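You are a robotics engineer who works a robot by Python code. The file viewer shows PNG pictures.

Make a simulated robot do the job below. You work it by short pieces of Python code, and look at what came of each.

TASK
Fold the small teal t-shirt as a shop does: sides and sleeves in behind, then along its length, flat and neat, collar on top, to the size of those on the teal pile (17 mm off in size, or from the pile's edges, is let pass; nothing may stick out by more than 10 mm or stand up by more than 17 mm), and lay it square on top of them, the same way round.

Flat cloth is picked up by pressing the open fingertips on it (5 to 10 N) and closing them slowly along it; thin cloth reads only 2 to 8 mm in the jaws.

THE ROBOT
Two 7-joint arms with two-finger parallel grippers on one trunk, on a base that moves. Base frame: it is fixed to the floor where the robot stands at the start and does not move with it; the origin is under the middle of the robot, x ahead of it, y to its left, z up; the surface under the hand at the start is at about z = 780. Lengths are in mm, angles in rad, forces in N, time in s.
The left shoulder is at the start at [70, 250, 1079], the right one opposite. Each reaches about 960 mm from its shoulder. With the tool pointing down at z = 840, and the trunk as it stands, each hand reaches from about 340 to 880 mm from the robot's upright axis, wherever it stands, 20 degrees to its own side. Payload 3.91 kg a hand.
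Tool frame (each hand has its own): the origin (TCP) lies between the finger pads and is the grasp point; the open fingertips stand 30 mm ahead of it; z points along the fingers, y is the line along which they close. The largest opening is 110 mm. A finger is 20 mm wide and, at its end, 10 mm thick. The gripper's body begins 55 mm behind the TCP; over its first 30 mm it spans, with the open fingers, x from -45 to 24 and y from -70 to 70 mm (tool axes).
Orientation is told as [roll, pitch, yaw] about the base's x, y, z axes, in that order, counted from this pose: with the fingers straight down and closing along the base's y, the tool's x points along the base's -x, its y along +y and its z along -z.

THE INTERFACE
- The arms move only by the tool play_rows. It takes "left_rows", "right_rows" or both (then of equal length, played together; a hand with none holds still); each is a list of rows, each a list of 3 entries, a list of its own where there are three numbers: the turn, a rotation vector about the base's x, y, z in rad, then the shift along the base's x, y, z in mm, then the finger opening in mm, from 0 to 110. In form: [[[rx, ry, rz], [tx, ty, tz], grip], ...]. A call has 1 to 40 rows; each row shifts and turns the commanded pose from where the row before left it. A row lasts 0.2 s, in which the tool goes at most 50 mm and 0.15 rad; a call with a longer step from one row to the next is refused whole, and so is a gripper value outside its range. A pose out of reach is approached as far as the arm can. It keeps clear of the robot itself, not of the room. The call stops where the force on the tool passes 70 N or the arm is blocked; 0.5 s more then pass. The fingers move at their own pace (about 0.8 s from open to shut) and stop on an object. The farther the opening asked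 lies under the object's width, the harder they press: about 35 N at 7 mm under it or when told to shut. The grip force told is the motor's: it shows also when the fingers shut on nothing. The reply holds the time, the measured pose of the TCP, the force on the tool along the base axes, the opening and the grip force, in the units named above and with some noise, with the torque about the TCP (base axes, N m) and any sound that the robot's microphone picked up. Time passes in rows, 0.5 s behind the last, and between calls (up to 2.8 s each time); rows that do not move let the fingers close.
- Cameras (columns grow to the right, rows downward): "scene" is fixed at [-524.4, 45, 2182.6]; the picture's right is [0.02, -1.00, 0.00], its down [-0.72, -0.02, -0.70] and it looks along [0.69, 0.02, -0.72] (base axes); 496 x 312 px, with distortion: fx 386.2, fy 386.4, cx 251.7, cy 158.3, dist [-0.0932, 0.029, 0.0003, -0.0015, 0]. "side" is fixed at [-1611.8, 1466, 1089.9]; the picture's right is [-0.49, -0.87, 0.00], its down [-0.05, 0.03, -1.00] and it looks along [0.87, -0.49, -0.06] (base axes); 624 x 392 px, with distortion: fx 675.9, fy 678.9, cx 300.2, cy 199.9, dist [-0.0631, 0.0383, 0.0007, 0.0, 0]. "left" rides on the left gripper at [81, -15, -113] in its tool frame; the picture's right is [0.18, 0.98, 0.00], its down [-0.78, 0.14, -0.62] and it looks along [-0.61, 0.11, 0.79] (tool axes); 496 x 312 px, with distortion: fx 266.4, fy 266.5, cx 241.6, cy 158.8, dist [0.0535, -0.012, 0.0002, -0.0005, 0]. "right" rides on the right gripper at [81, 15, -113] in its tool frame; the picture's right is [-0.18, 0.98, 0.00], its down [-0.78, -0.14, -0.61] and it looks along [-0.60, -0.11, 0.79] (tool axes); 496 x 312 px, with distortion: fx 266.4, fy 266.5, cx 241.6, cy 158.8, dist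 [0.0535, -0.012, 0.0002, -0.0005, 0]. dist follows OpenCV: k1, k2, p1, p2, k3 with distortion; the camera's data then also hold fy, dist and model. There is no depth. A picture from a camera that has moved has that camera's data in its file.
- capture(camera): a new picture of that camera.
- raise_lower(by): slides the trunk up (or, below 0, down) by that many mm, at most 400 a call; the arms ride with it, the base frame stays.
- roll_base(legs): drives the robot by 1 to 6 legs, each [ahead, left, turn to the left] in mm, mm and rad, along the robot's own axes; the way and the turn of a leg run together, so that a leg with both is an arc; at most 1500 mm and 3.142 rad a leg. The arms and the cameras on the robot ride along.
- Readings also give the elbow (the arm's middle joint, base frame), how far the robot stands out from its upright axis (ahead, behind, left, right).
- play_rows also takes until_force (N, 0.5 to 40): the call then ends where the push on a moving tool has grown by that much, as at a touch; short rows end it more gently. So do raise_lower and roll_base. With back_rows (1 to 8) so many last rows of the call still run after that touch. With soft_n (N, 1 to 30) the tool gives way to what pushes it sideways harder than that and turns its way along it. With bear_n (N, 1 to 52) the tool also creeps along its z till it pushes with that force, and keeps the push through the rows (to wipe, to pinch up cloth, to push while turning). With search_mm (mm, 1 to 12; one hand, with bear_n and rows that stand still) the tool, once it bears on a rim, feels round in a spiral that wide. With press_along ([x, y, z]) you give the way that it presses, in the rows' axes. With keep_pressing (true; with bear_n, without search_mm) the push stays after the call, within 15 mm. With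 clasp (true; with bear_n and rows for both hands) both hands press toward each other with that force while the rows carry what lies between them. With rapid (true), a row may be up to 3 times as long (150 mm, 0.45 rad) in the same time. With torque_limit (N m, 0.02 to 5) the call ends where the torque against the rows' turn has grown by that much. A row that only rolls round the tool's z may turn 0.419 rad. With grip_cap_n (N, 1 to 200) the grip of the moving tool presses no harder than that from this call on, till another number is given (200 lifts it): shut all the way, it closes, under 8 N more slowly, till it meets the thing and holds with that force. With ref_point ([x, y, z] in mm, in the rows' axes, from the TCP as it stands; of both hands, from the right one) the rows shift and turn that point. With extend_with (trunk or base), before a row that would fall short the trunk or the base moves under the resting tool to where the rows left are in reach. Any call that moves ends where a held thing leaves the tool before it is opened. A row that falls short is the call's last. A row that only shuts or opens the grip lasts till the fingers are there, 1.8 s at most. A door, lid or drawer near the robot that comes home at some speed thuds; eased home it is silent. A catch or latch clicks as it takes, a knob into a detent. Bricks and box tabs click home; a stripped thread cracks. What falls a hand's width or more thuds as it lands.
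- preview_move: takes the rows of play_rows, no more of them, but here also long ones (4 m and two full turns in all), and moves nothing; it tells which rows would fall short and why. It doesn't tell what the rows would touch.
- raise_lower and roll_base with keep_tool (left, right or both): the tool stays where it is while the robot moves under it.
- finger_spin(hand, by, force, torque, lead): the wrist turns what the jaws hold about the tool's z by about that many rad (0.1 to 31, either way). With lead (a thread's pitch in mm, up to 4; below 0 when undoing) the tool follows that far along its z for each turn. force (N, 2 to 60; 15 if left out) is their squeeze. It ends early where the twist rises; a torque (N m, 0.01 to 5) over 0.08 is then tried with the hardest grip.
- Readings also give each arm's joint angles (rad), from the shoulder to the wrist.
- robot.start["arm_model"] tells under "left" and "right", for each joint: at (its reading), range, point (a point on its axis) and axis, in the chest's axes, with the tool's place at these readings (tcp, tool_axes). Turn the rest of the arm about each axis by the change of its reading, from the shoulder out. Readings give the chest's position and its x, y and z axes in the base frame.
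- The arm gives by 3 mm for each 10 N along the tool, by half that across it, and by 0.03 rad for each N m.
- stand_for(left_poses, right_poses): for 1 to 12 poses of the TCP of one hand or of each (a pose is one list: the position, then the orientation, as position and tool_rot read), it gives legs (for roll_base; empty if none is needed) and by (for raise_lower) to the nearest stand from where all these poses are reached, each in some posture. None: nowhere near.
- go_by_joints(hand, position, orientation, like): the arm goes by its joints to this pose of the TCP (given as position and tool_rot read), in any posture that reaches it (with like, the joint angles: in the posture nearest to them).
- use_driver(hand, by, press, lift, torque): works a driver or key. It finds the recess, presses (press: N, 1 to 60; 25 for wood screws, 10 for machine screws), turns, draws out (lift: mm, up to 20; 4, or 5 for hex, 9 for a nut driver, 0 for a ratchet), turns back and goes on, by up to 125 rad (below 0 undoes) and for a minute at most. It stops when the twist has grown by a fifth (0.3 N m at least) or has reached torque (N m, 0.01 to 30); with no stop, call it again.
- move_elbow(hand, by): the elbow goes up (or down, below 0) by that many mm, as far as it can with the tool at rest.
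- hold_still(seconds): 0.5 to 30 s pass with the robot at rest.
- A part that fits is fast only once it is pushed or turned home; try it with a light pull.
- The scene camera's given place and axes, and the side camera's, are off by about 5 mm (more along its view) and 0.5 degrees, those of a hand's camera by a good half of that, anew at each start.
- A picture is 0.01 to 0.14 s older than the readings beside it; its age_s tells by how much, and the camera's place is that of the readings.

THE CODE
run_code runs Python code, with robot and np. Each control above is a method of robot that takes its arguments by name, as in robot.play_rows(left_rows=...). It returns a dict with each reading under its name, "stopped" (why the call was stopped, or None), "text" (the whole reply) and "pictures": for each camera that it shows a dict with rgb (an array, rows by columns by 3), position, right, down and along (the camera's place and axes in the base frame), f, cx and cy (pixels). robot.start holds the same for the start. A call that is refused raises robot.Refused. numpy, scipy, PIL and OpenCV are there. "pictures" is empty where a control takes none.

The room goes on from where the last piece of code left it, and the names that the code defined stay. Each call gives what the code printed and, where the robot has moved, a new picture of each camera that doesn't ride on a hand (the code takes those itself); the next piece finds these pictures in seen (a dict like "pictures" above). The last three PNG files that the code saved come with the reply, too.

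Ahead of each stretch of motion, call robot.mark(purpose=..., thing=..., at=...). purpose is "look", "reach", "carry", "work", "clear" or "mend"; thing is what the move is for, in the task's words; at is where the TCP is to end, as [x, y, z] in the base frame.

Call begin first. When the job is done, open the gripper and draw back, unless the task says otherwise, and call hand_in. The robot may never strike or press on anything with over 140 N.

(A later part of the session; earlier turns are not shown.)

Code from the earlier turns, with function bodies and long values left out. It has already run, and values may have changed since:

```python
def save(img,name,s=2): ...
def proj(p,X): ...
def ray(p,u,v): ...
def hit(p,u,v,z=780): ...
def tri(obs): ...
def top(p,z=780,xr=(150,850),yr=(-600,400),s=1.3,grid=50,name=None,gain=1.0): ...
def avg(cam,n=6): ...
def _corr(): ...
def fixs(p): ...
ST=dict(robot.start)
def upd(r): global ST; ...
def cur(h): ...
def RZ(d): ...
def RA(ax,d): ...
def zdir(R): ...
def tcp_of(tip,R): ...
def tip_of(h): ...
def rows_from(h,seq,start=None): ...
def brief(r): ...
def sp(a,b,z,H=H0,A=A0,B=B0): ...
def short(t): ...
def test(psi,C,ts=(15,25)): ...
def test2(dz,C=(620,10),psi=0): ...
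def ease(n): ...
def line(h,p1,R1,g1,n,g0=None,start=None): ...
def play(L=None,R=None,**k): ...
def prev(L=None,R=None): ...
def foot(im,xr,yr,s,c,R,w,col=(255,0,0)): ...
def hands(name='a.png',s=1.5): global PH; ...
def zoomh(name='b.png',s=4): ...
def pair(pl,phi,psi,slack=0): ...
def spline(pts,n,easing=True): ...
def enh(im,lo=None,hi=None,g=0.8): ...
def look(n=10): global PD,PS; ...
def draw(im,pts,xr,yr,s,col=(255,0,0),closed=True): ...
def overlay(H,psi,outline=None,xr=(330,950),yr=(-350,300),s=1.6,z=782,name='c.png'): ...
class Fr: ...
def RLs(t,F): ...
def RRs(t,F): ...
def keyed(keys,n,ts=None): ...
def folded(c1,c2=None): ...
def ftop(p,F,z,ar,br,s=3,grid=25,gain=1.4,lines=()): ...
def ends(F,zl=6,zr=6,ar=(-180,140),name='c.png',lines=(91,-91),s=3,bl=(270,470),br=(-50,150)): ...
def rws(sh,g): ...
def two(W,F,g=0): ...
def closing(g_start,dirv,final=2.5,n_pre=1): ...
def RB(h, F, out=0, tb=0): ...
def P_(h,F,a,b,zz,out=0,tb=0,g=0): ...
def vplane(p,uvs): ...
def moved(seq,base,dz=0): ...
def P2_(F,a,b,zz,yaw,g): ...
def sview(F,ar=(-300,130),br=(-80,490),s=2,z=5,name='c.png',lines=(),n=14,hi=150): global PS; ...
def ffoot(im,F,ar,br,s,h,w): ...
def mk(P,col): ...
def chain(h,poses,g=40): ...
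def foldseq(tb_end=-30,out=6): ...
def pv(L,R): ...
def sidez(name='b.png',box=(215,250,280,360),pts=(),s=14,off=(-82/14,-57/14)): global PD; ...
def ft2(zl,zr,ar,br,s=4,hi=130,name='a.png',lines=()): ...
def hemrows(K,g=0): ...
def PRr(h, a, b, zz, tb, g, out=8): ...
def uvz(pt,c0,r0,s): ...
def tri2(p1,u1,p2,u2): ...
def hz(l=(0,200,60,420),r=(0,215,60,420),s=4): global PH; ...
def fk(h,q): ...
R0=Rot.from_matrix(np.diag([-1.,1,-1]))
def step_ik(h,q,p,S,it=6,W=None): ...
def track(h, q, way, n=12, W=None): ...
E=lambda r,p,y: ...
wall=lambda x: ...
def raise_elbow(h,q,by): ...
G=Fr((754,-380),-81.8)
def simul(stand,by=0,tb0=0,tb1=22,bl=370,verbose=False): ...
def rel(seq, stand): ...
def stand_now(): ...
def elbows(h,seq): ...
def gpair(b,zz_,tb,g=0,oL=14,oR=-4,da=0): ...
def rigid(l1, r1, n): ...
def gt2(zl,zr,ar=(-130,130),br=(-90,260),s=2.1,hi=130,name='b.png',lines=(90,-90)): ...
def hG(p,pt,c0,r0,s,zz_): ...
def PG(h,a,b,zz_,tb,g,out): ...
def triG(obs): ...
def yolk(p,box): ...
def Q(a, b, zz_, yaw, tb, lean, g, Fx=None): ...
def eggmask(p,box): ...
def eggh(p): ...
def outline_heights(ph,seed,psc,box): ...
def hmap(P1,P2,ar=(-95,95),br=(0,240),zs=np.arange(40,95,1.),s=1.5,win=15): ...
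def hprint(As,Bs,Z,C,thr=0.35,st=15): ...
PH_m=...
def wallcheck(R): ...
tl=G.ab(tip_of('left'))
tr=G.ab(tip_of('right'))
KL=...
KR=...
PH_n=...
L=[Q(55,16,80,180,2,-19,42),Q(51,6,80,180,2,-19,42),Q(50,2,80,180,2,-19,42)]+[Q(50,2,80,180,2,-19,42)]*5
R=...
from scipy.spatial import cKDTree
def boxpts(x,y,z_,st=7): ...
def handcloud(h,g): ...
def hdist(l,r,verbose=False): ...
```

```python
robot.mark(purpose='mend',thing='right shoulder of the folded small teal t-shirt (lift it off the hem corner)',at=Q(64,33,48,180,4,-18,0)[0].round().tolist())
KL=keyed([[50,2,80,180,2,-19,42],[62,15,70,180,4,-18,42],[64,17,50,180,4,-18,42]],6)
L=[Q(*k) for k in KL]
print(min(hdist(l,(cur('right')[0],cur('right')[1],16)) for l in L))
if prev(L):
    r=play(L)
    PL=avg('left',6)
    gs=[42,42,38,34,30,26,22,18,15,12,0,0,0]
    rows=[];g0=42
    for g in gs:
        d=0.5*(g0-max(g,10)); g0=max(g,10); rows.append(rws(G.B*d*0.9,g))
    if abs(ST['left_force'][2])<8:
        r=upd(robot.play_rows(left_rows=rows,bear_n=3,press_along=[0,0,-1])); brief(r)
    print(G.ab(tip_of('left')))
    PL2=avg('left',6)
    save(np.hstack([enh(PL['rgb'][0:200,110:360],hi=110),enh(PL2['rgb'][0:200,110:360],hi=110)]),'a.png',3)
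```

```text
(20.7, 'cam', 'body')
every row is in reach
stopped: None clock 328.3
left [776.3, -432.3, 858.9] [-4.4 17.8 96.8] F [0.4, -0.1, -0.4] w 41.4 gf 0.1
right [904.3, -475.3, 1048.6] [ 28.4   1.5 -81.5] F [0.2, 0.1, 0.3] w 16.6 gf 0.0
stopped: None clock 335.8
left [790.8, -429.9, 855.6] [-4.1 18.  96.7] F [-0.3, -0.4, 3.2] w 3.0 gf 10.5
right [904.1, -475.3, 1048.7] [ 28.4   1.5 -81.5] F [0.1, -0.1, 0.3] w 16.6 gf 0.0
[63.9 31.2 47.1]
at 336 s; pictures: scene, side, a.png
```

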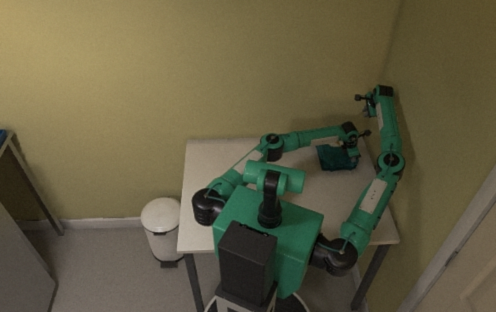

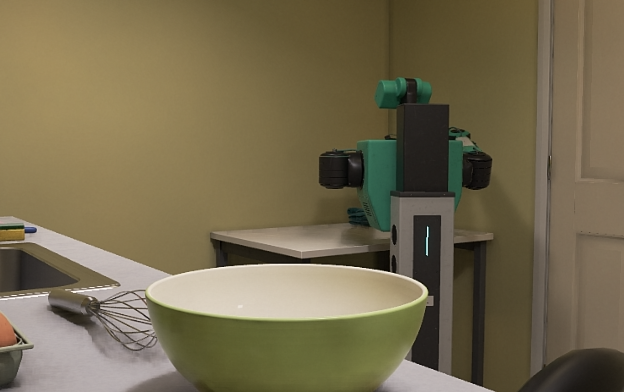

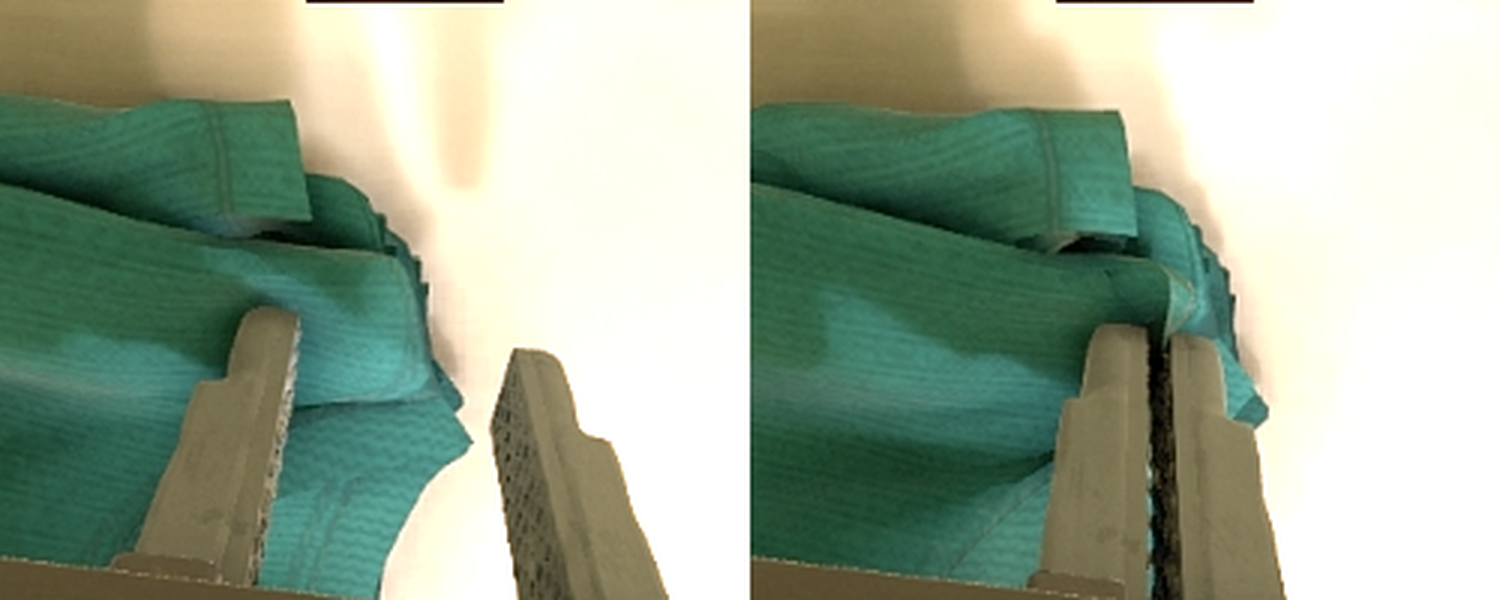

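```python
robot.mark(purpose='mend',thing='right hem corner of the folded small teal t-shirt (fold it in)',at=Q(78,62,50,345,5,8,14)[0].round().tolist())
KL=keyed([[63.9,31.2,47.1,180,4,-18,0],[58,33,64,180,6,-28,0],[46,37,82,180,8,-42,0],[32,41,92,180,10,-54,0]],10)
L=[Q(*k) for k in KL]; Rn=(cur('right')[0],cur('right')[1],16)
print(min(hdist((l[0],l[1],4),Rn) for l in L))
KR=keyed([[116,150,240,360,29,2,16],[119,112,165,350,17,2,14],[120,72,95,345,7,2,14],[120,64,72,345,5,2,14]],11,[0,.4,.8,1])
R=[Q(*k) for k in KR]
print([hdist((L[-1][0],L[-1][1],4),x)[0] for x in R]); wallcheck(R)
if prev(L+[L[-1]]*11,[Rn]*10+R):
    r=play(L)
    PL=avg('left',6)
    if ST['left_width']>1.5 and not r['stopped']:
        r=play(None,R)
    PH={c:avg(c,8) for c in ['left','right']}; PH_o=PH
    save(enh(PH['left']['rgb'][0:220,40:400],hi=110),'a.png',4)
    save(enh(PH['right']['rgb'][0:220,60:420],hi=100),'b.png',4)
    PS=avg('scene',20); save(enh(PS['rgb'][115:180,305:380],hi=90),'c.png',12)
```

```text
(31.1, 'cam', 'body')
[91.9, 85.1, 77.4, 69.7, 61.8, 54.0, 49.0, 44.2, 41.7, 42.2, 43.5]
elbow clear 34 cam clear 133 wrist clear 18 err 0.0
every row is in reach
stopped: None clock 338.3
left [793.0, -381.7, 888.1] [-16.1  52.8  85.3] F [0.1, 0.0, -0.7] w 3.0 gf 10.0
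right [905.0, -474.7, 1048.6] [ 28.3   1.5 -81.5] F [0.2, -0.1, 0.4] w 16.6 gf 0.1
stopped: None clock 341.7
left [793.0, -381.4, 888.0] [-16.9  52.7  84.8] F [0.0, -0.2, -1.0] w 3.0 gf 10.8
right [833.4, -490.7, 881.6] [  4.6   3.3 -96.7] F [0.1, 0.0, 0.4] w 13.3 gf 0.1
at 342 s; pictures: scene, side, a.png, b.png, c.png
```

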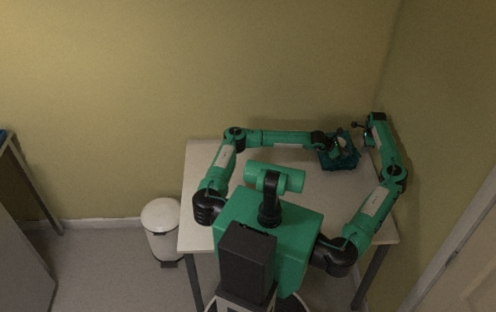

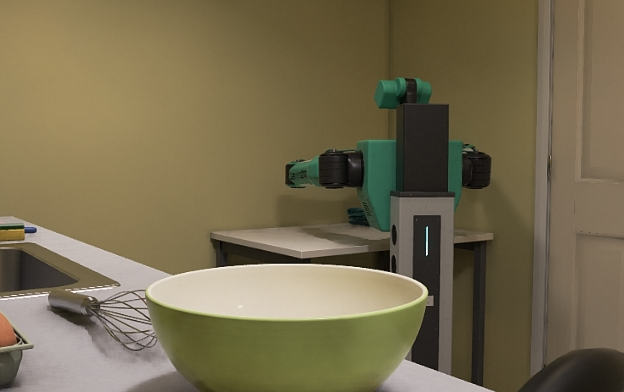

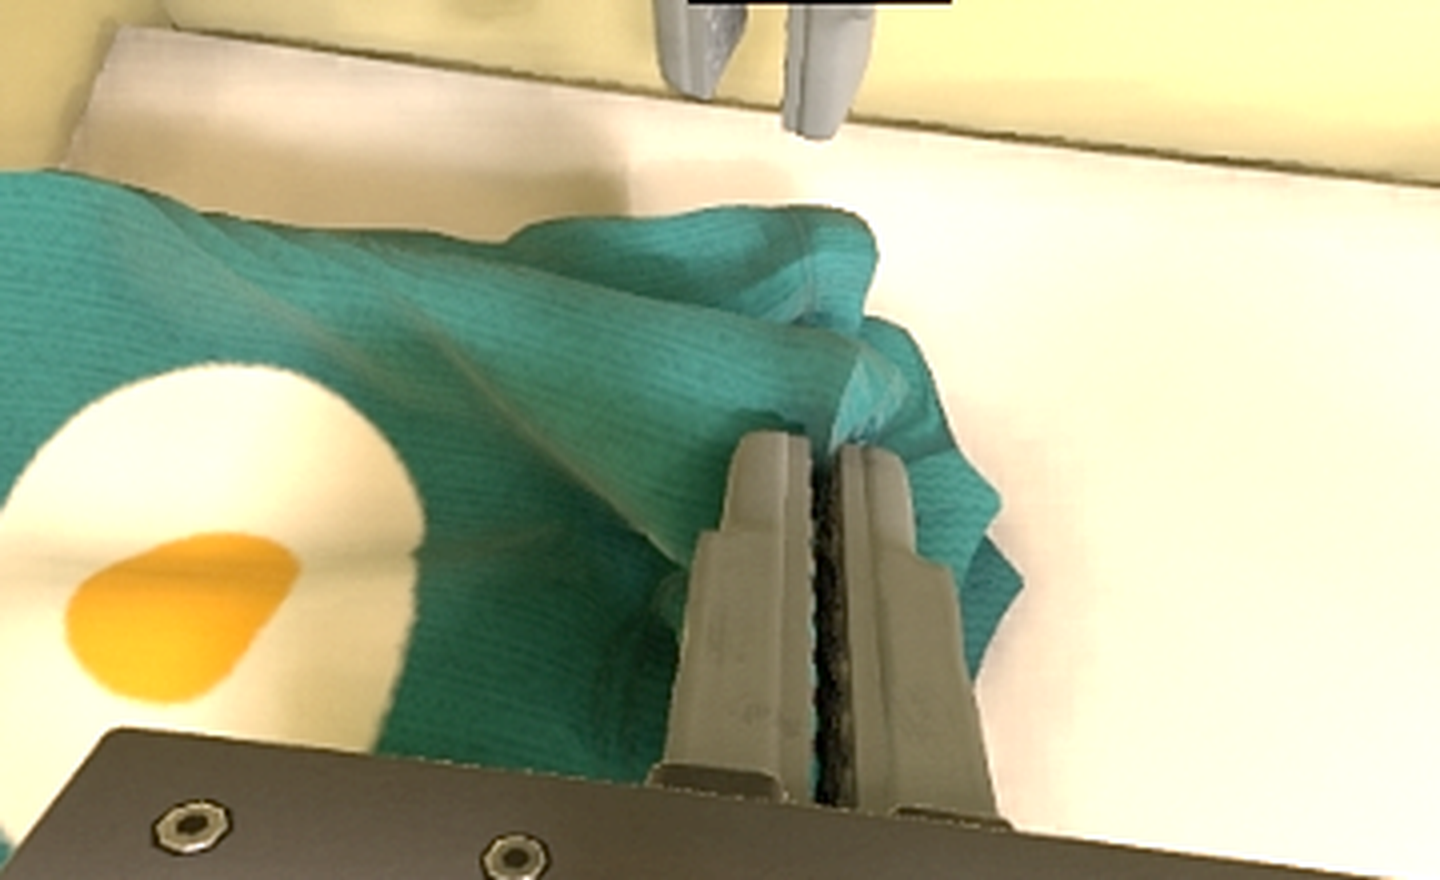

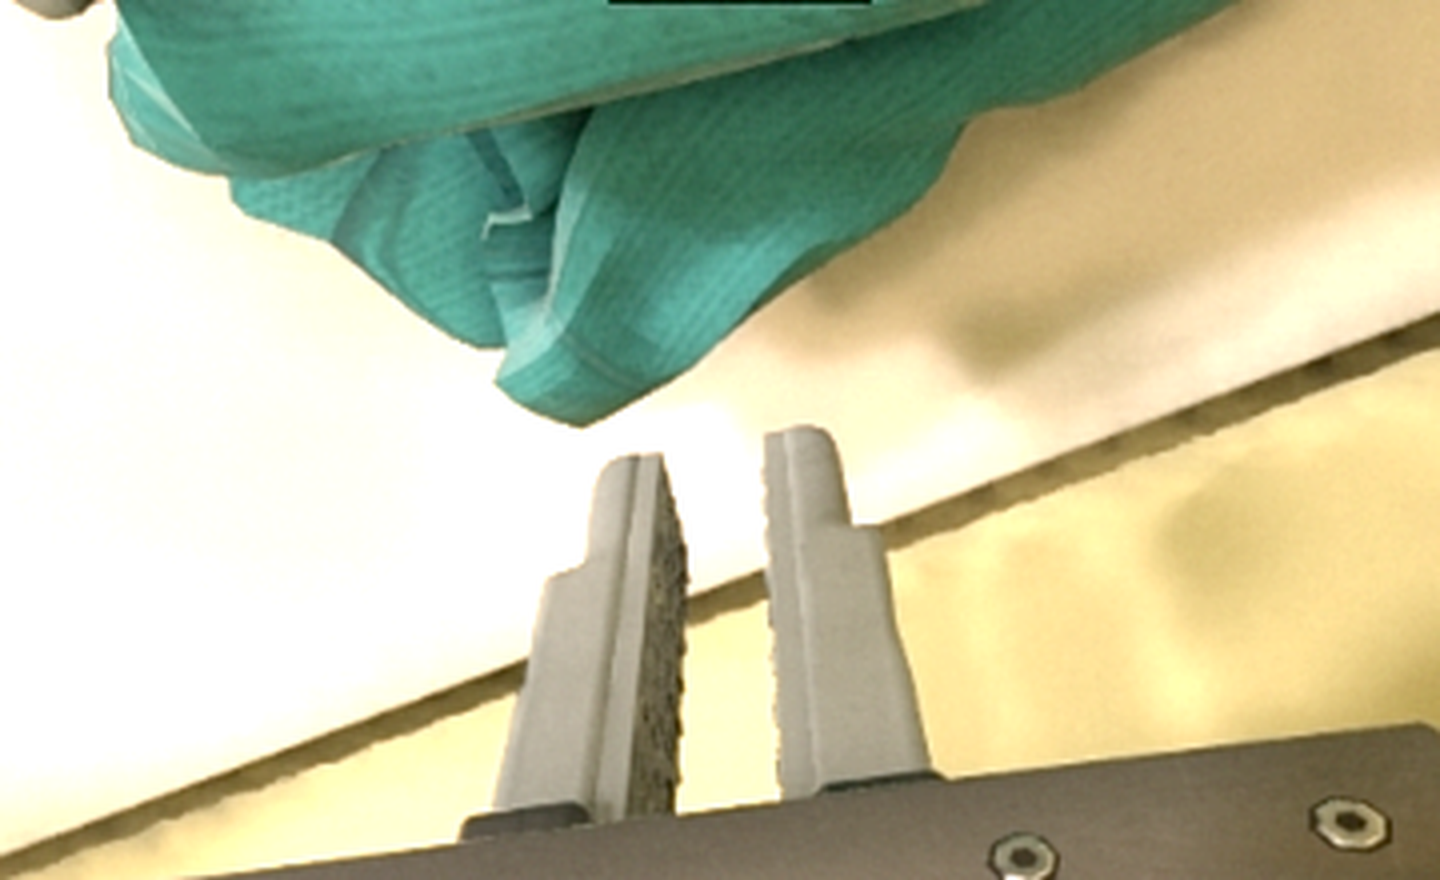

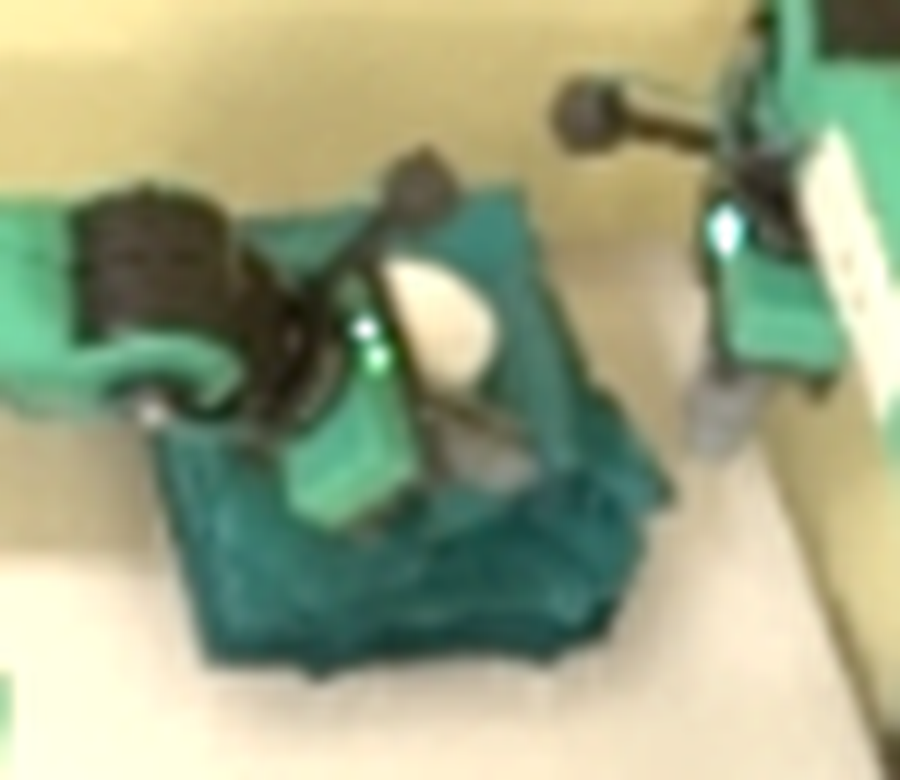

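```python
ol,orr=PH_o['left'],PH_o['right']
print(G.ab(ol['position']),G.ab(orr['position']))
for nm,a,b in [('dent',(505,242),(965,125)),('outer',(850,212),(582,428)),('corner2',(878,258),(497,382)),('flap base',(862,318),(490,290)),('pile shoulder',(880,318),(480,348)),('pile tip',(1000,505),(232,185)),('my shoulder',(858,340),(240,175))]:
    print(nm,triG([(ol,a,40,0,4),(orr,b,60,0,4)]))
for nm,pt in [('ridge',(555,280)),('ridge2',(590,115)),('hem inner',(485,225)),('edge mid',(780,285)),('edge2',(900,210))]:
    print(nm,[hG(orr,pt,60,0,4,zz_)[:2].round() for zz_ in (45,55,65)])
PR=avg('right',30); save(enh(PR['rgb'][15:115,150:320],hi=80),'a.png',8)
```

```text
[-37.1  28.9 239.5] [ 51.4  86.9 219.6]
dent (array([ 96. , 115. ,  49.5]), [[-3.3, 1.2], [-3.3, 4.5]])
outer (array([111.4,  42.8,  47.3]), [[-1.3, 1.1], [-0.8, 1.9]])
corner2 (array([96.8, 35.9, 52.8]), [[-1.6, 1.2], [-1.0, 2.3]])
flap base (array([86.3, 39.5, 45.8]), [[-3.3, 2.2], [-2.2, 4.7]])
pile shoulder (array([93.3, 33.6, 38.8]), [[-0.2, 0.2], [-0.1, 0.3]])
pile tip (array([57.3,  6. , 24.3]), [[-2.7, 1.7], [-1.6, 3.9]])
my shoulder (array([54.4, 36. , 91.3]), [[-1.2, 0.9], [-0.7, 2.1]])
ridge [array([88., 52.]), array([86., 54.]), array([84., 56.])]
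ridge2 [array([70., 69.]), array([69., 70.]), array([68., 71.])]
hem inner [array([76., 47.]), array([75., 49.]), array([73., 51.])]
edge mid [array([104.,  84.]), array([102.,  84.]), array([98., 84.])]
edge2 [array([103., 105.]), array([100., 104.]), array([ 97., 103.])]
at 342 s; pictures: a.png
```

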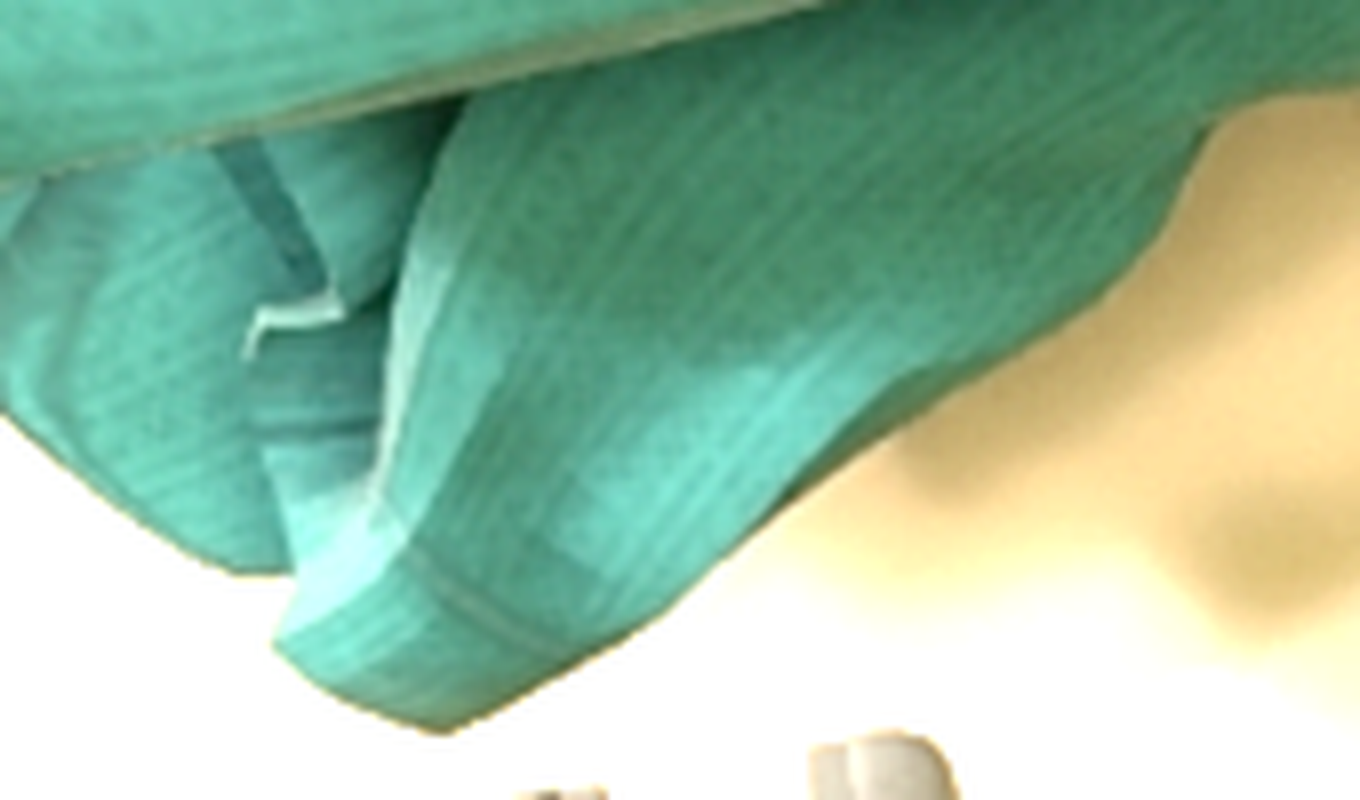

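```python
R1=[Q(*k,345,4,2,26) for k in keyed([[120,64,72],[124,64,52],[123,64,38]],4)]
K=keyed([[123,38,2],[116,41,3],[108,49,4],[98,55,5],[88,54,6],[78,51,6]],13)
R2=[Q(k[0],64,k[1],345,4,k[2],26) for k in K]
hold=(cur('left')[0],cur('left')[1],4)
print(min(hdist(hold,x) for x in R1+R2)); wallcheck(R1+R2)
if prev(None,R1+R2):
    r=play(None,R1+R2,until_force=5)
    PR=avg('right',6)
    if not r['stopped']:
        r=upd(robot.play_rows(right_rows=[rws([0,0,0],26)]*6,bear_n=7,press_along=[0,0,-1])); brief(r)
    print(G.ab(tip_of('right')))
    PH={c:avg(c,8) for c in ['left','right']}
    save(enh(PH['left']['rgb'][0:160,90:350],hi=110),'a.png',5)
    save(enh(PH['right']['rgb'][40:200,110:400],hi=100),'b.png',5)
```

```text
(27.4, 'fingers', 'fingers')
elbow clear 32 cam clear 129 wrist clear 15 err 0.0
every row is in reach
stopped: None clock 346.1
left [792.9, -381.4, 888.0] [-16.9  52.7  84.7] F [0.1, -0.1, -0.7] w 3.0 gf 10.5
right [826.9, -450.8, 860.8] [  2.2   6.5 -96.5] F [0.1, 0.0, 0.5] w 25.5 gf 0.0
stopped: None clock 347.6
left [792.7, -381.2, 888.2] [-16.9  52.7  84.7] F [0.2, -0.1, -0.8] w 3.0 gf 10.0
right [826.9, -451.3, 852.9] [  2.2   6.6 -96.5] F [-0.1, -0.2, 6.8] w 25.5 gf 0.1
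[77.9 64.  43.1]
at 348 s; pictures: scene, side, a.png, b.png
```

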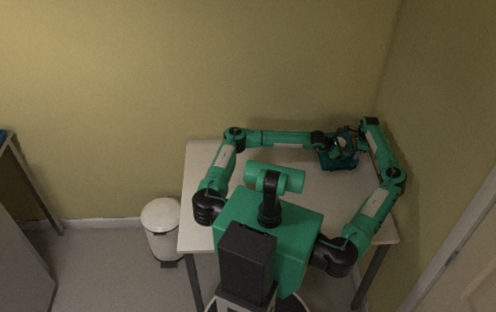

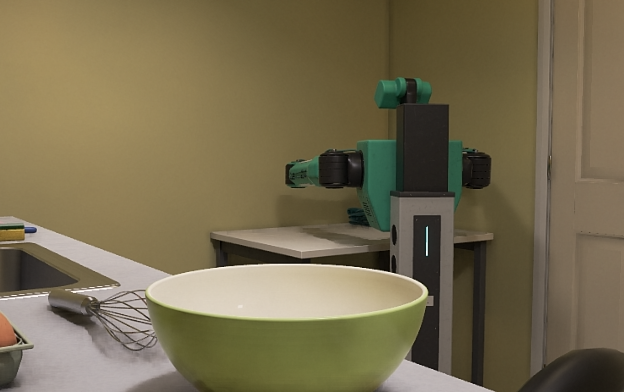

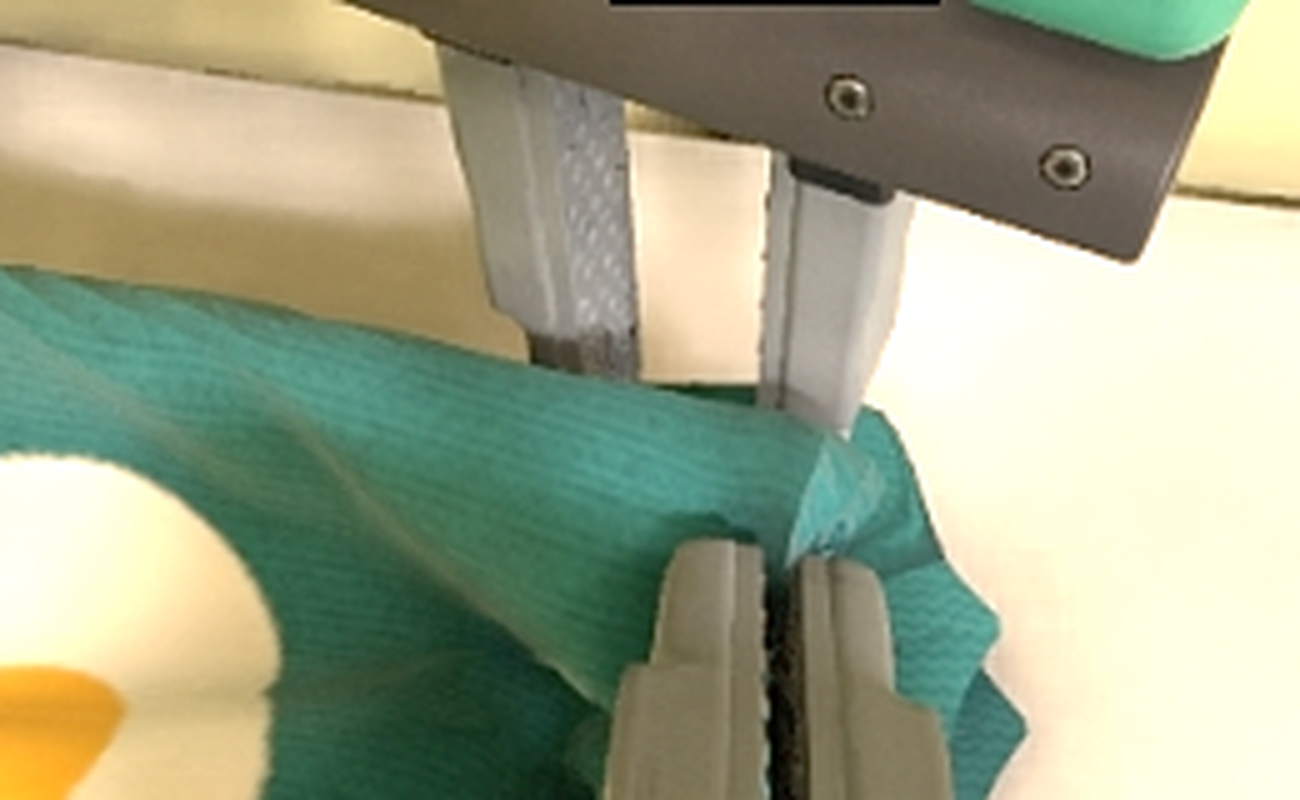

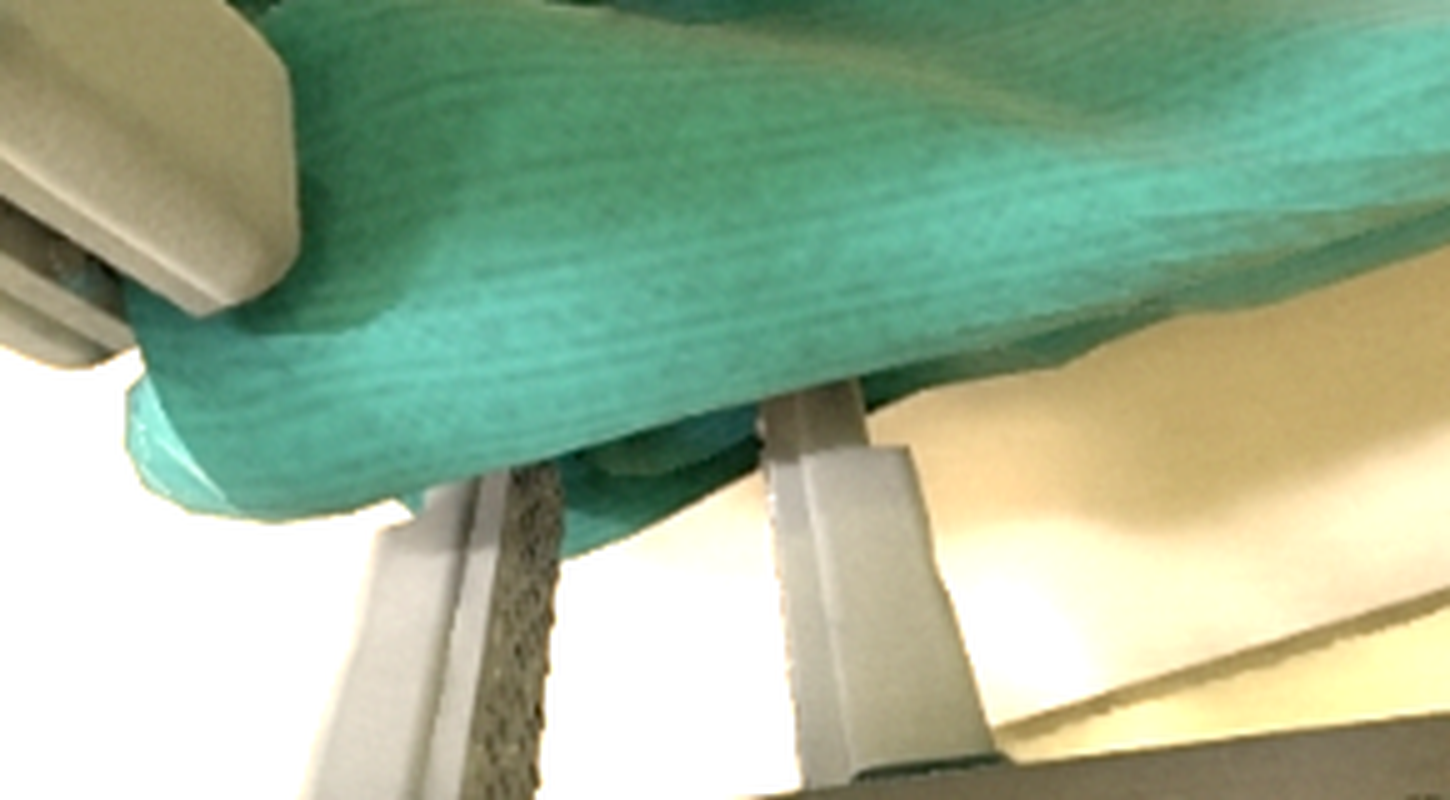

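```python
import inspect
hands('a.png',1.6)
print(G.ab(tip_of('left')),tip_of('left')[2]-780, G.ab(tip_of('right')),tip_of('right')[2]-780)
print({k:ST[k] for k in ST if 'force' in k or 'width' in k})
```

```text
[31.  41.3 90.8] 90.81049928786854 [77.9 64.  43.1] 43.11967081252237
{'left_force': [0.2, -0.1, -0.8], 'left_width': 3.0, 'left_finger_force': 10.0, 'right_force': [-0.1, -0.2, 6.8], 'right_width': 25.5, 'right_finger_force': 0.1, 'left_mean force': [0.2, -0.08, -0.77], 'right_mean force': [-0.11, -0.09, 2.59]}
at 348 s; pictures: a.png
```

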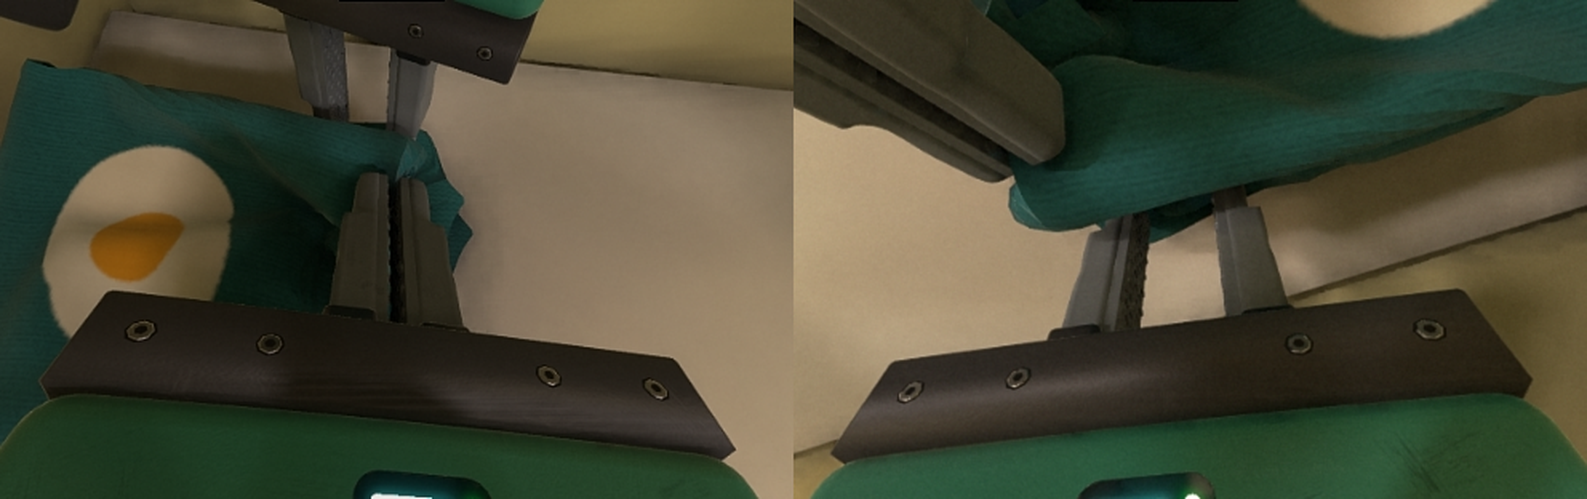

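```python
keys=[[78,64,43,345,4,6,26],[78,64,56,345,4,6,26],[84,65,70,345,5,5,26],[102,68,84,345,6,4,26],[120,72,97,345,7,2,26]]
R=[Q(*k) for k in keyed(keys,12,[0,.3,.55,.8,1])]
lp=(*cur('left'),3)
print([hdist(lp,r)[0] for r in R]); wallcheck(R)
if prev(R=R):
    robot.mark(purpose='clear',thing='small teal t-shirt',at=R[-1][0].tolist())
    play(R=R)
    hands('a.png',1.6)
    gt2(55,55,ar=(-40,140),br=(-40,260),s=2.6)
```

```text
[24.5, 26.3, 27.7, 27.1, 27.4, 27.7, 28.1, 31.1, 34.4, 38.1, 41.6, 44.6]
elbow clear 31 cam clear 134 wrist clear 18 err 0.0
every row is in reach
stopped: None clock 350.4
left [792.9, -381.4, 888.0] [-16.9  52.7  84.7] F [0.3, 0.1, -0.6] w 3.0 gf 10.7
right [838.3, -490.2, 904.4] [  6.2   3.7 -96.5] F [0.0, 0.2, 0.3] w 25.5 gf 0.1
at 350 s; pictures: scene, side, a.png, b.png
```

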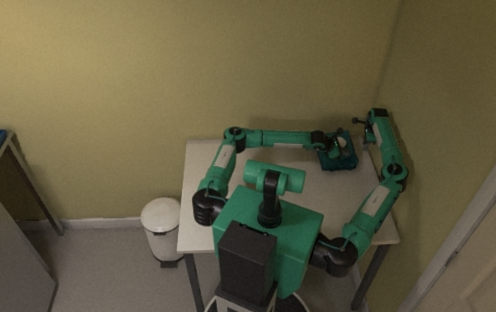

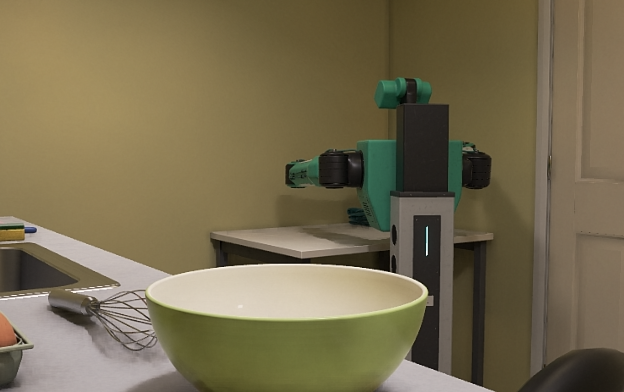

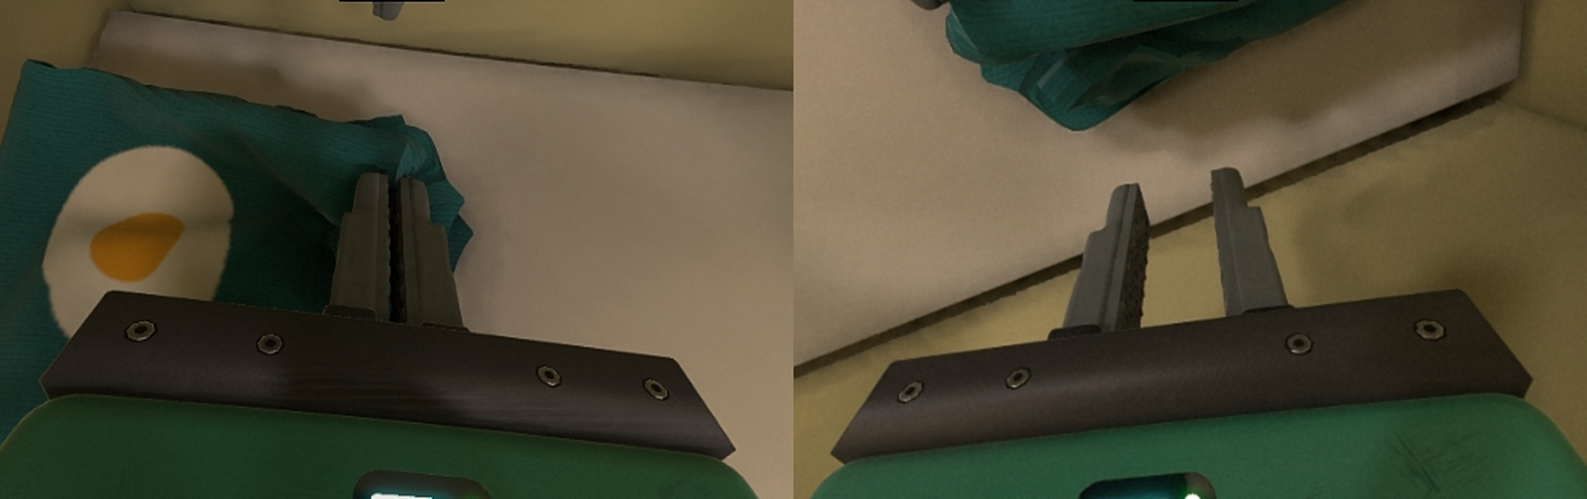

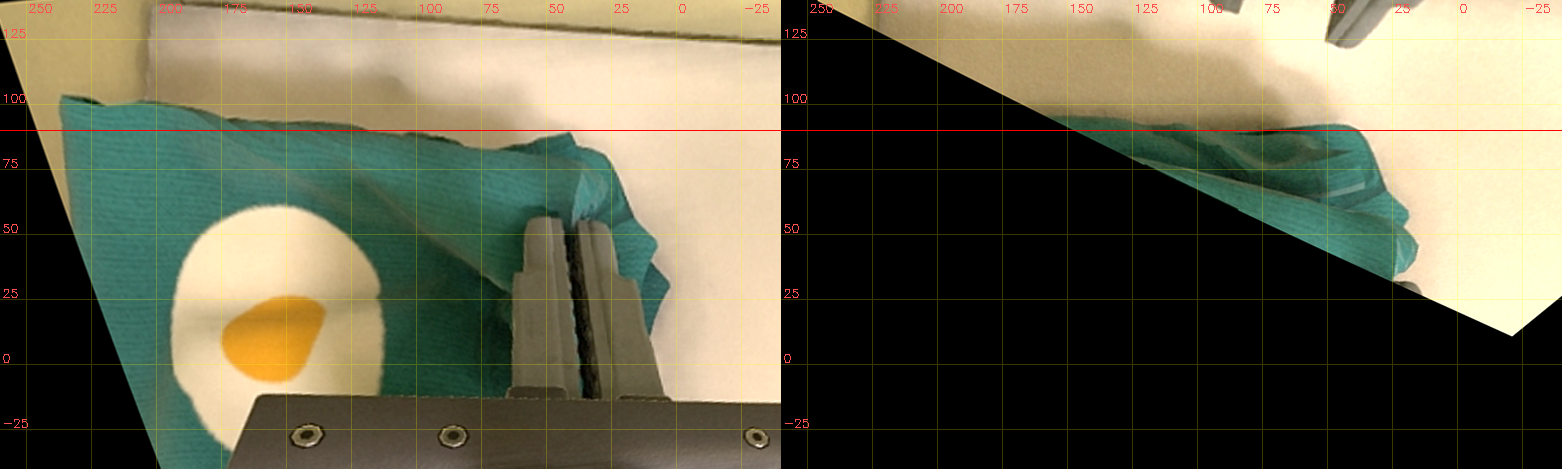

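```python
PH={c:avg(c,6) for c in ['left','right']}
im=enh(PH['right']['rgb'][0:110,70:330],hi=90); save(im,'a.png',5.5)
im=enh(PH['left']['rgb'][20:180,0:320],hi=110); save(im,'b.png',4.5)
for c in PH: print(c,G.ab(PH[c]['position']))
```

```text
left [-37.1  28.9 239.6]
right [ 51.6  88.7 243.2]
at 350 s; pictures: a.png, b.png
```

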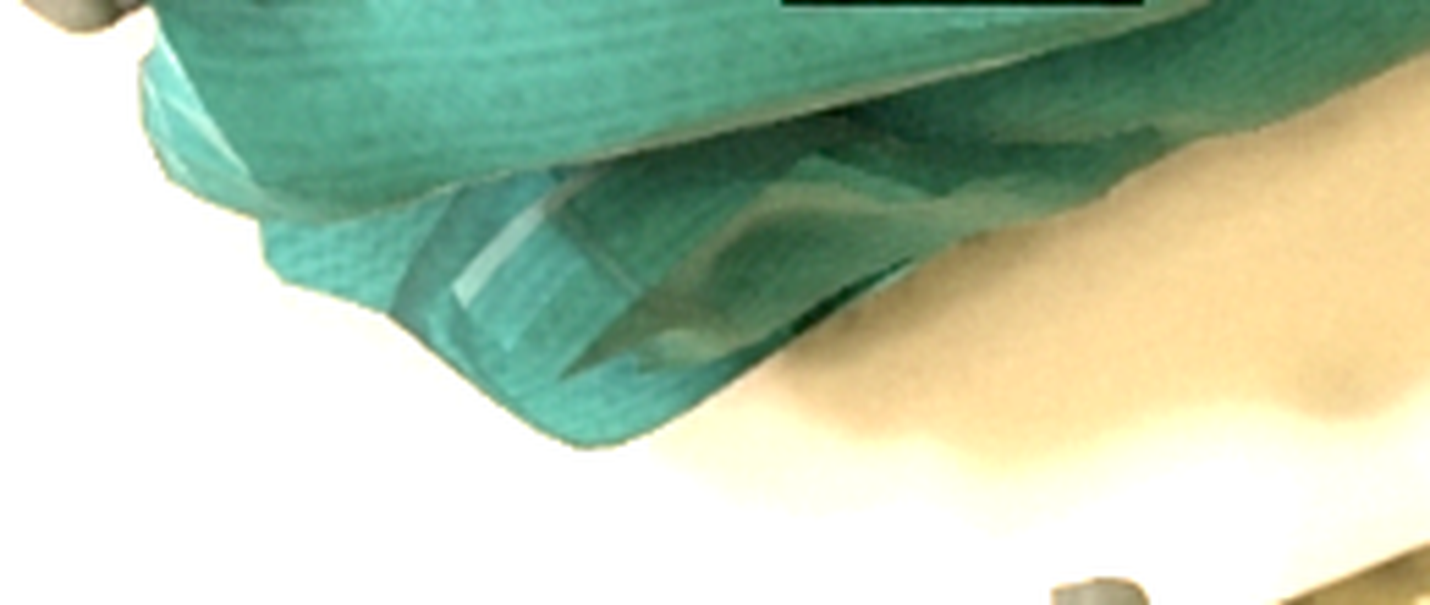

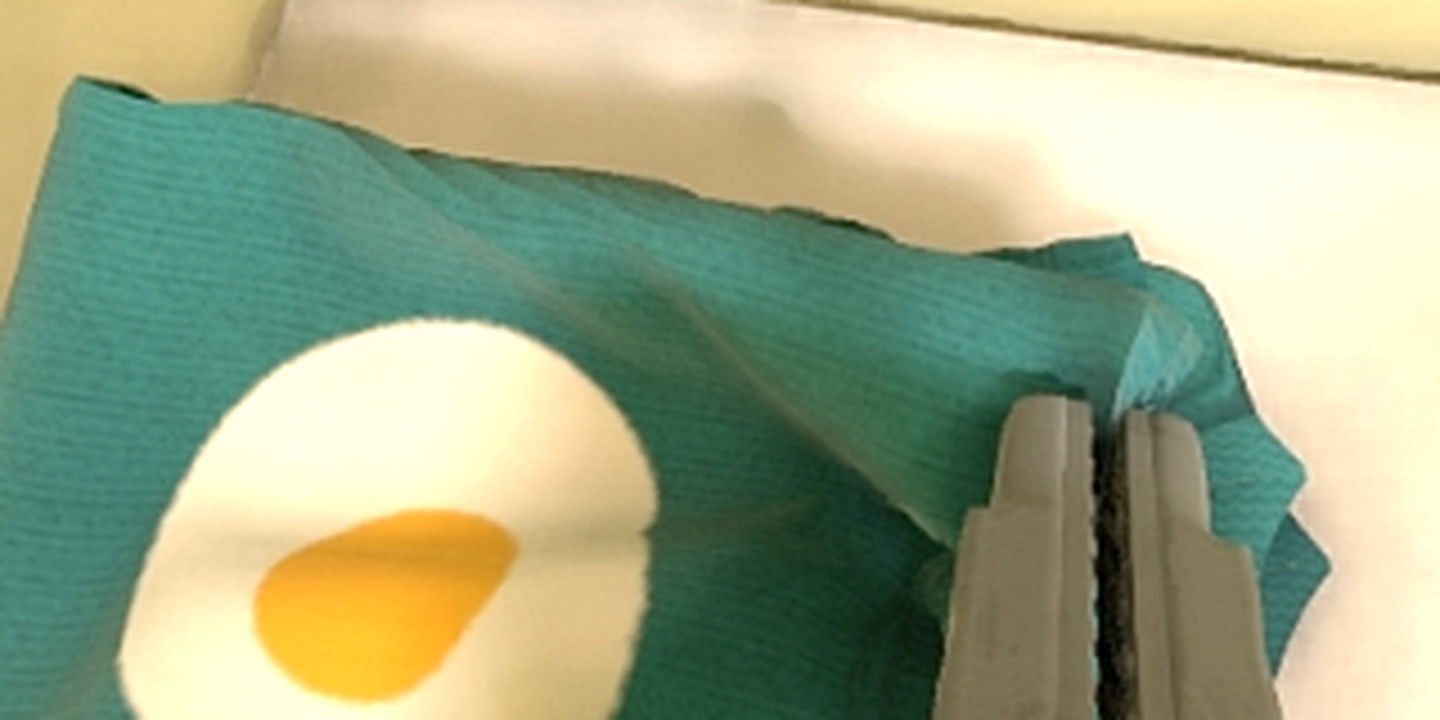

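```python
keysR=[[120,72,97,345,7,2,26],[119,112,165,350,17,2,22],[116,150,240,360,29,2,16]]
keysL=[[32,41,92,180,10,-54,0],[33,41,92,180,10,-53,0],[50,37,84,180,8,-46,0],[66,32,69,180,6,-38,0],[73,30,56,180,4,-32,0]]
n=18
KR=keyed(keysR,12); KR=np.vstack([KR,np.repeat(KR[-1:],n-12,0)])
KL=keyed(keysL,n,[0,.2,.5,.78,1])
R=[Q(*k) for k in KR]; L=[Q(*k) for k in KL]
print([hdist(l,r)[0] for l,r in zip(L,R)]); wallcheck(R)
ok=prev(L=L,R=R)
```

```text
[45.8, 48.1, 50.2, 52.2, 55.1, 56.4, 56.8, 60.3, 66.7, 61.7, 54.2, 47.7, 40.9, 36.5, 34.2, 33.6, 34.2, 35.4]
elbow clear 37 cam clear 134 wrist clear 18 err 0.0
every row is in reach
at 350 s; pictures: scene, side
```

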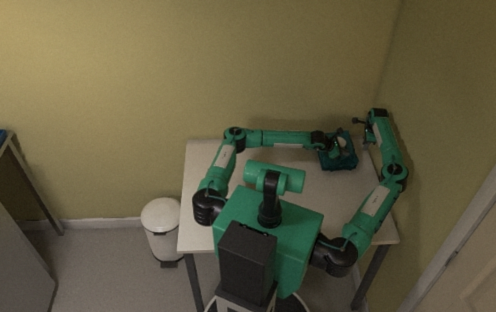

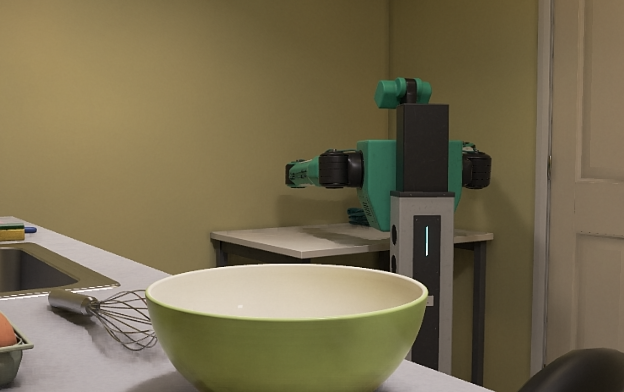

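```python
robot.mark(purpose='work',thing='small teal t-shirt',at=L[-1][0].tolist())
play(L=L,R=R)
hands('a.png',1.6)
gt2(58,58,ar=(-110,140),br=(-40,260),s=2.6)
```

```text
stopped: None clock 354.3
left [789.5, -432.9, 861.7] [-4.7 32.1 95.9] F [0.4, 0.0, -0.6] w 3.0 gf 10.8
right [905.1, -477.2, 1046.0] [ 29.1   1.7 -80.4] F [0.0, -0.1, 0.2] w 16.6 gf 0.2
at 354 s; pictures: scene, side, a.png, b.png
```

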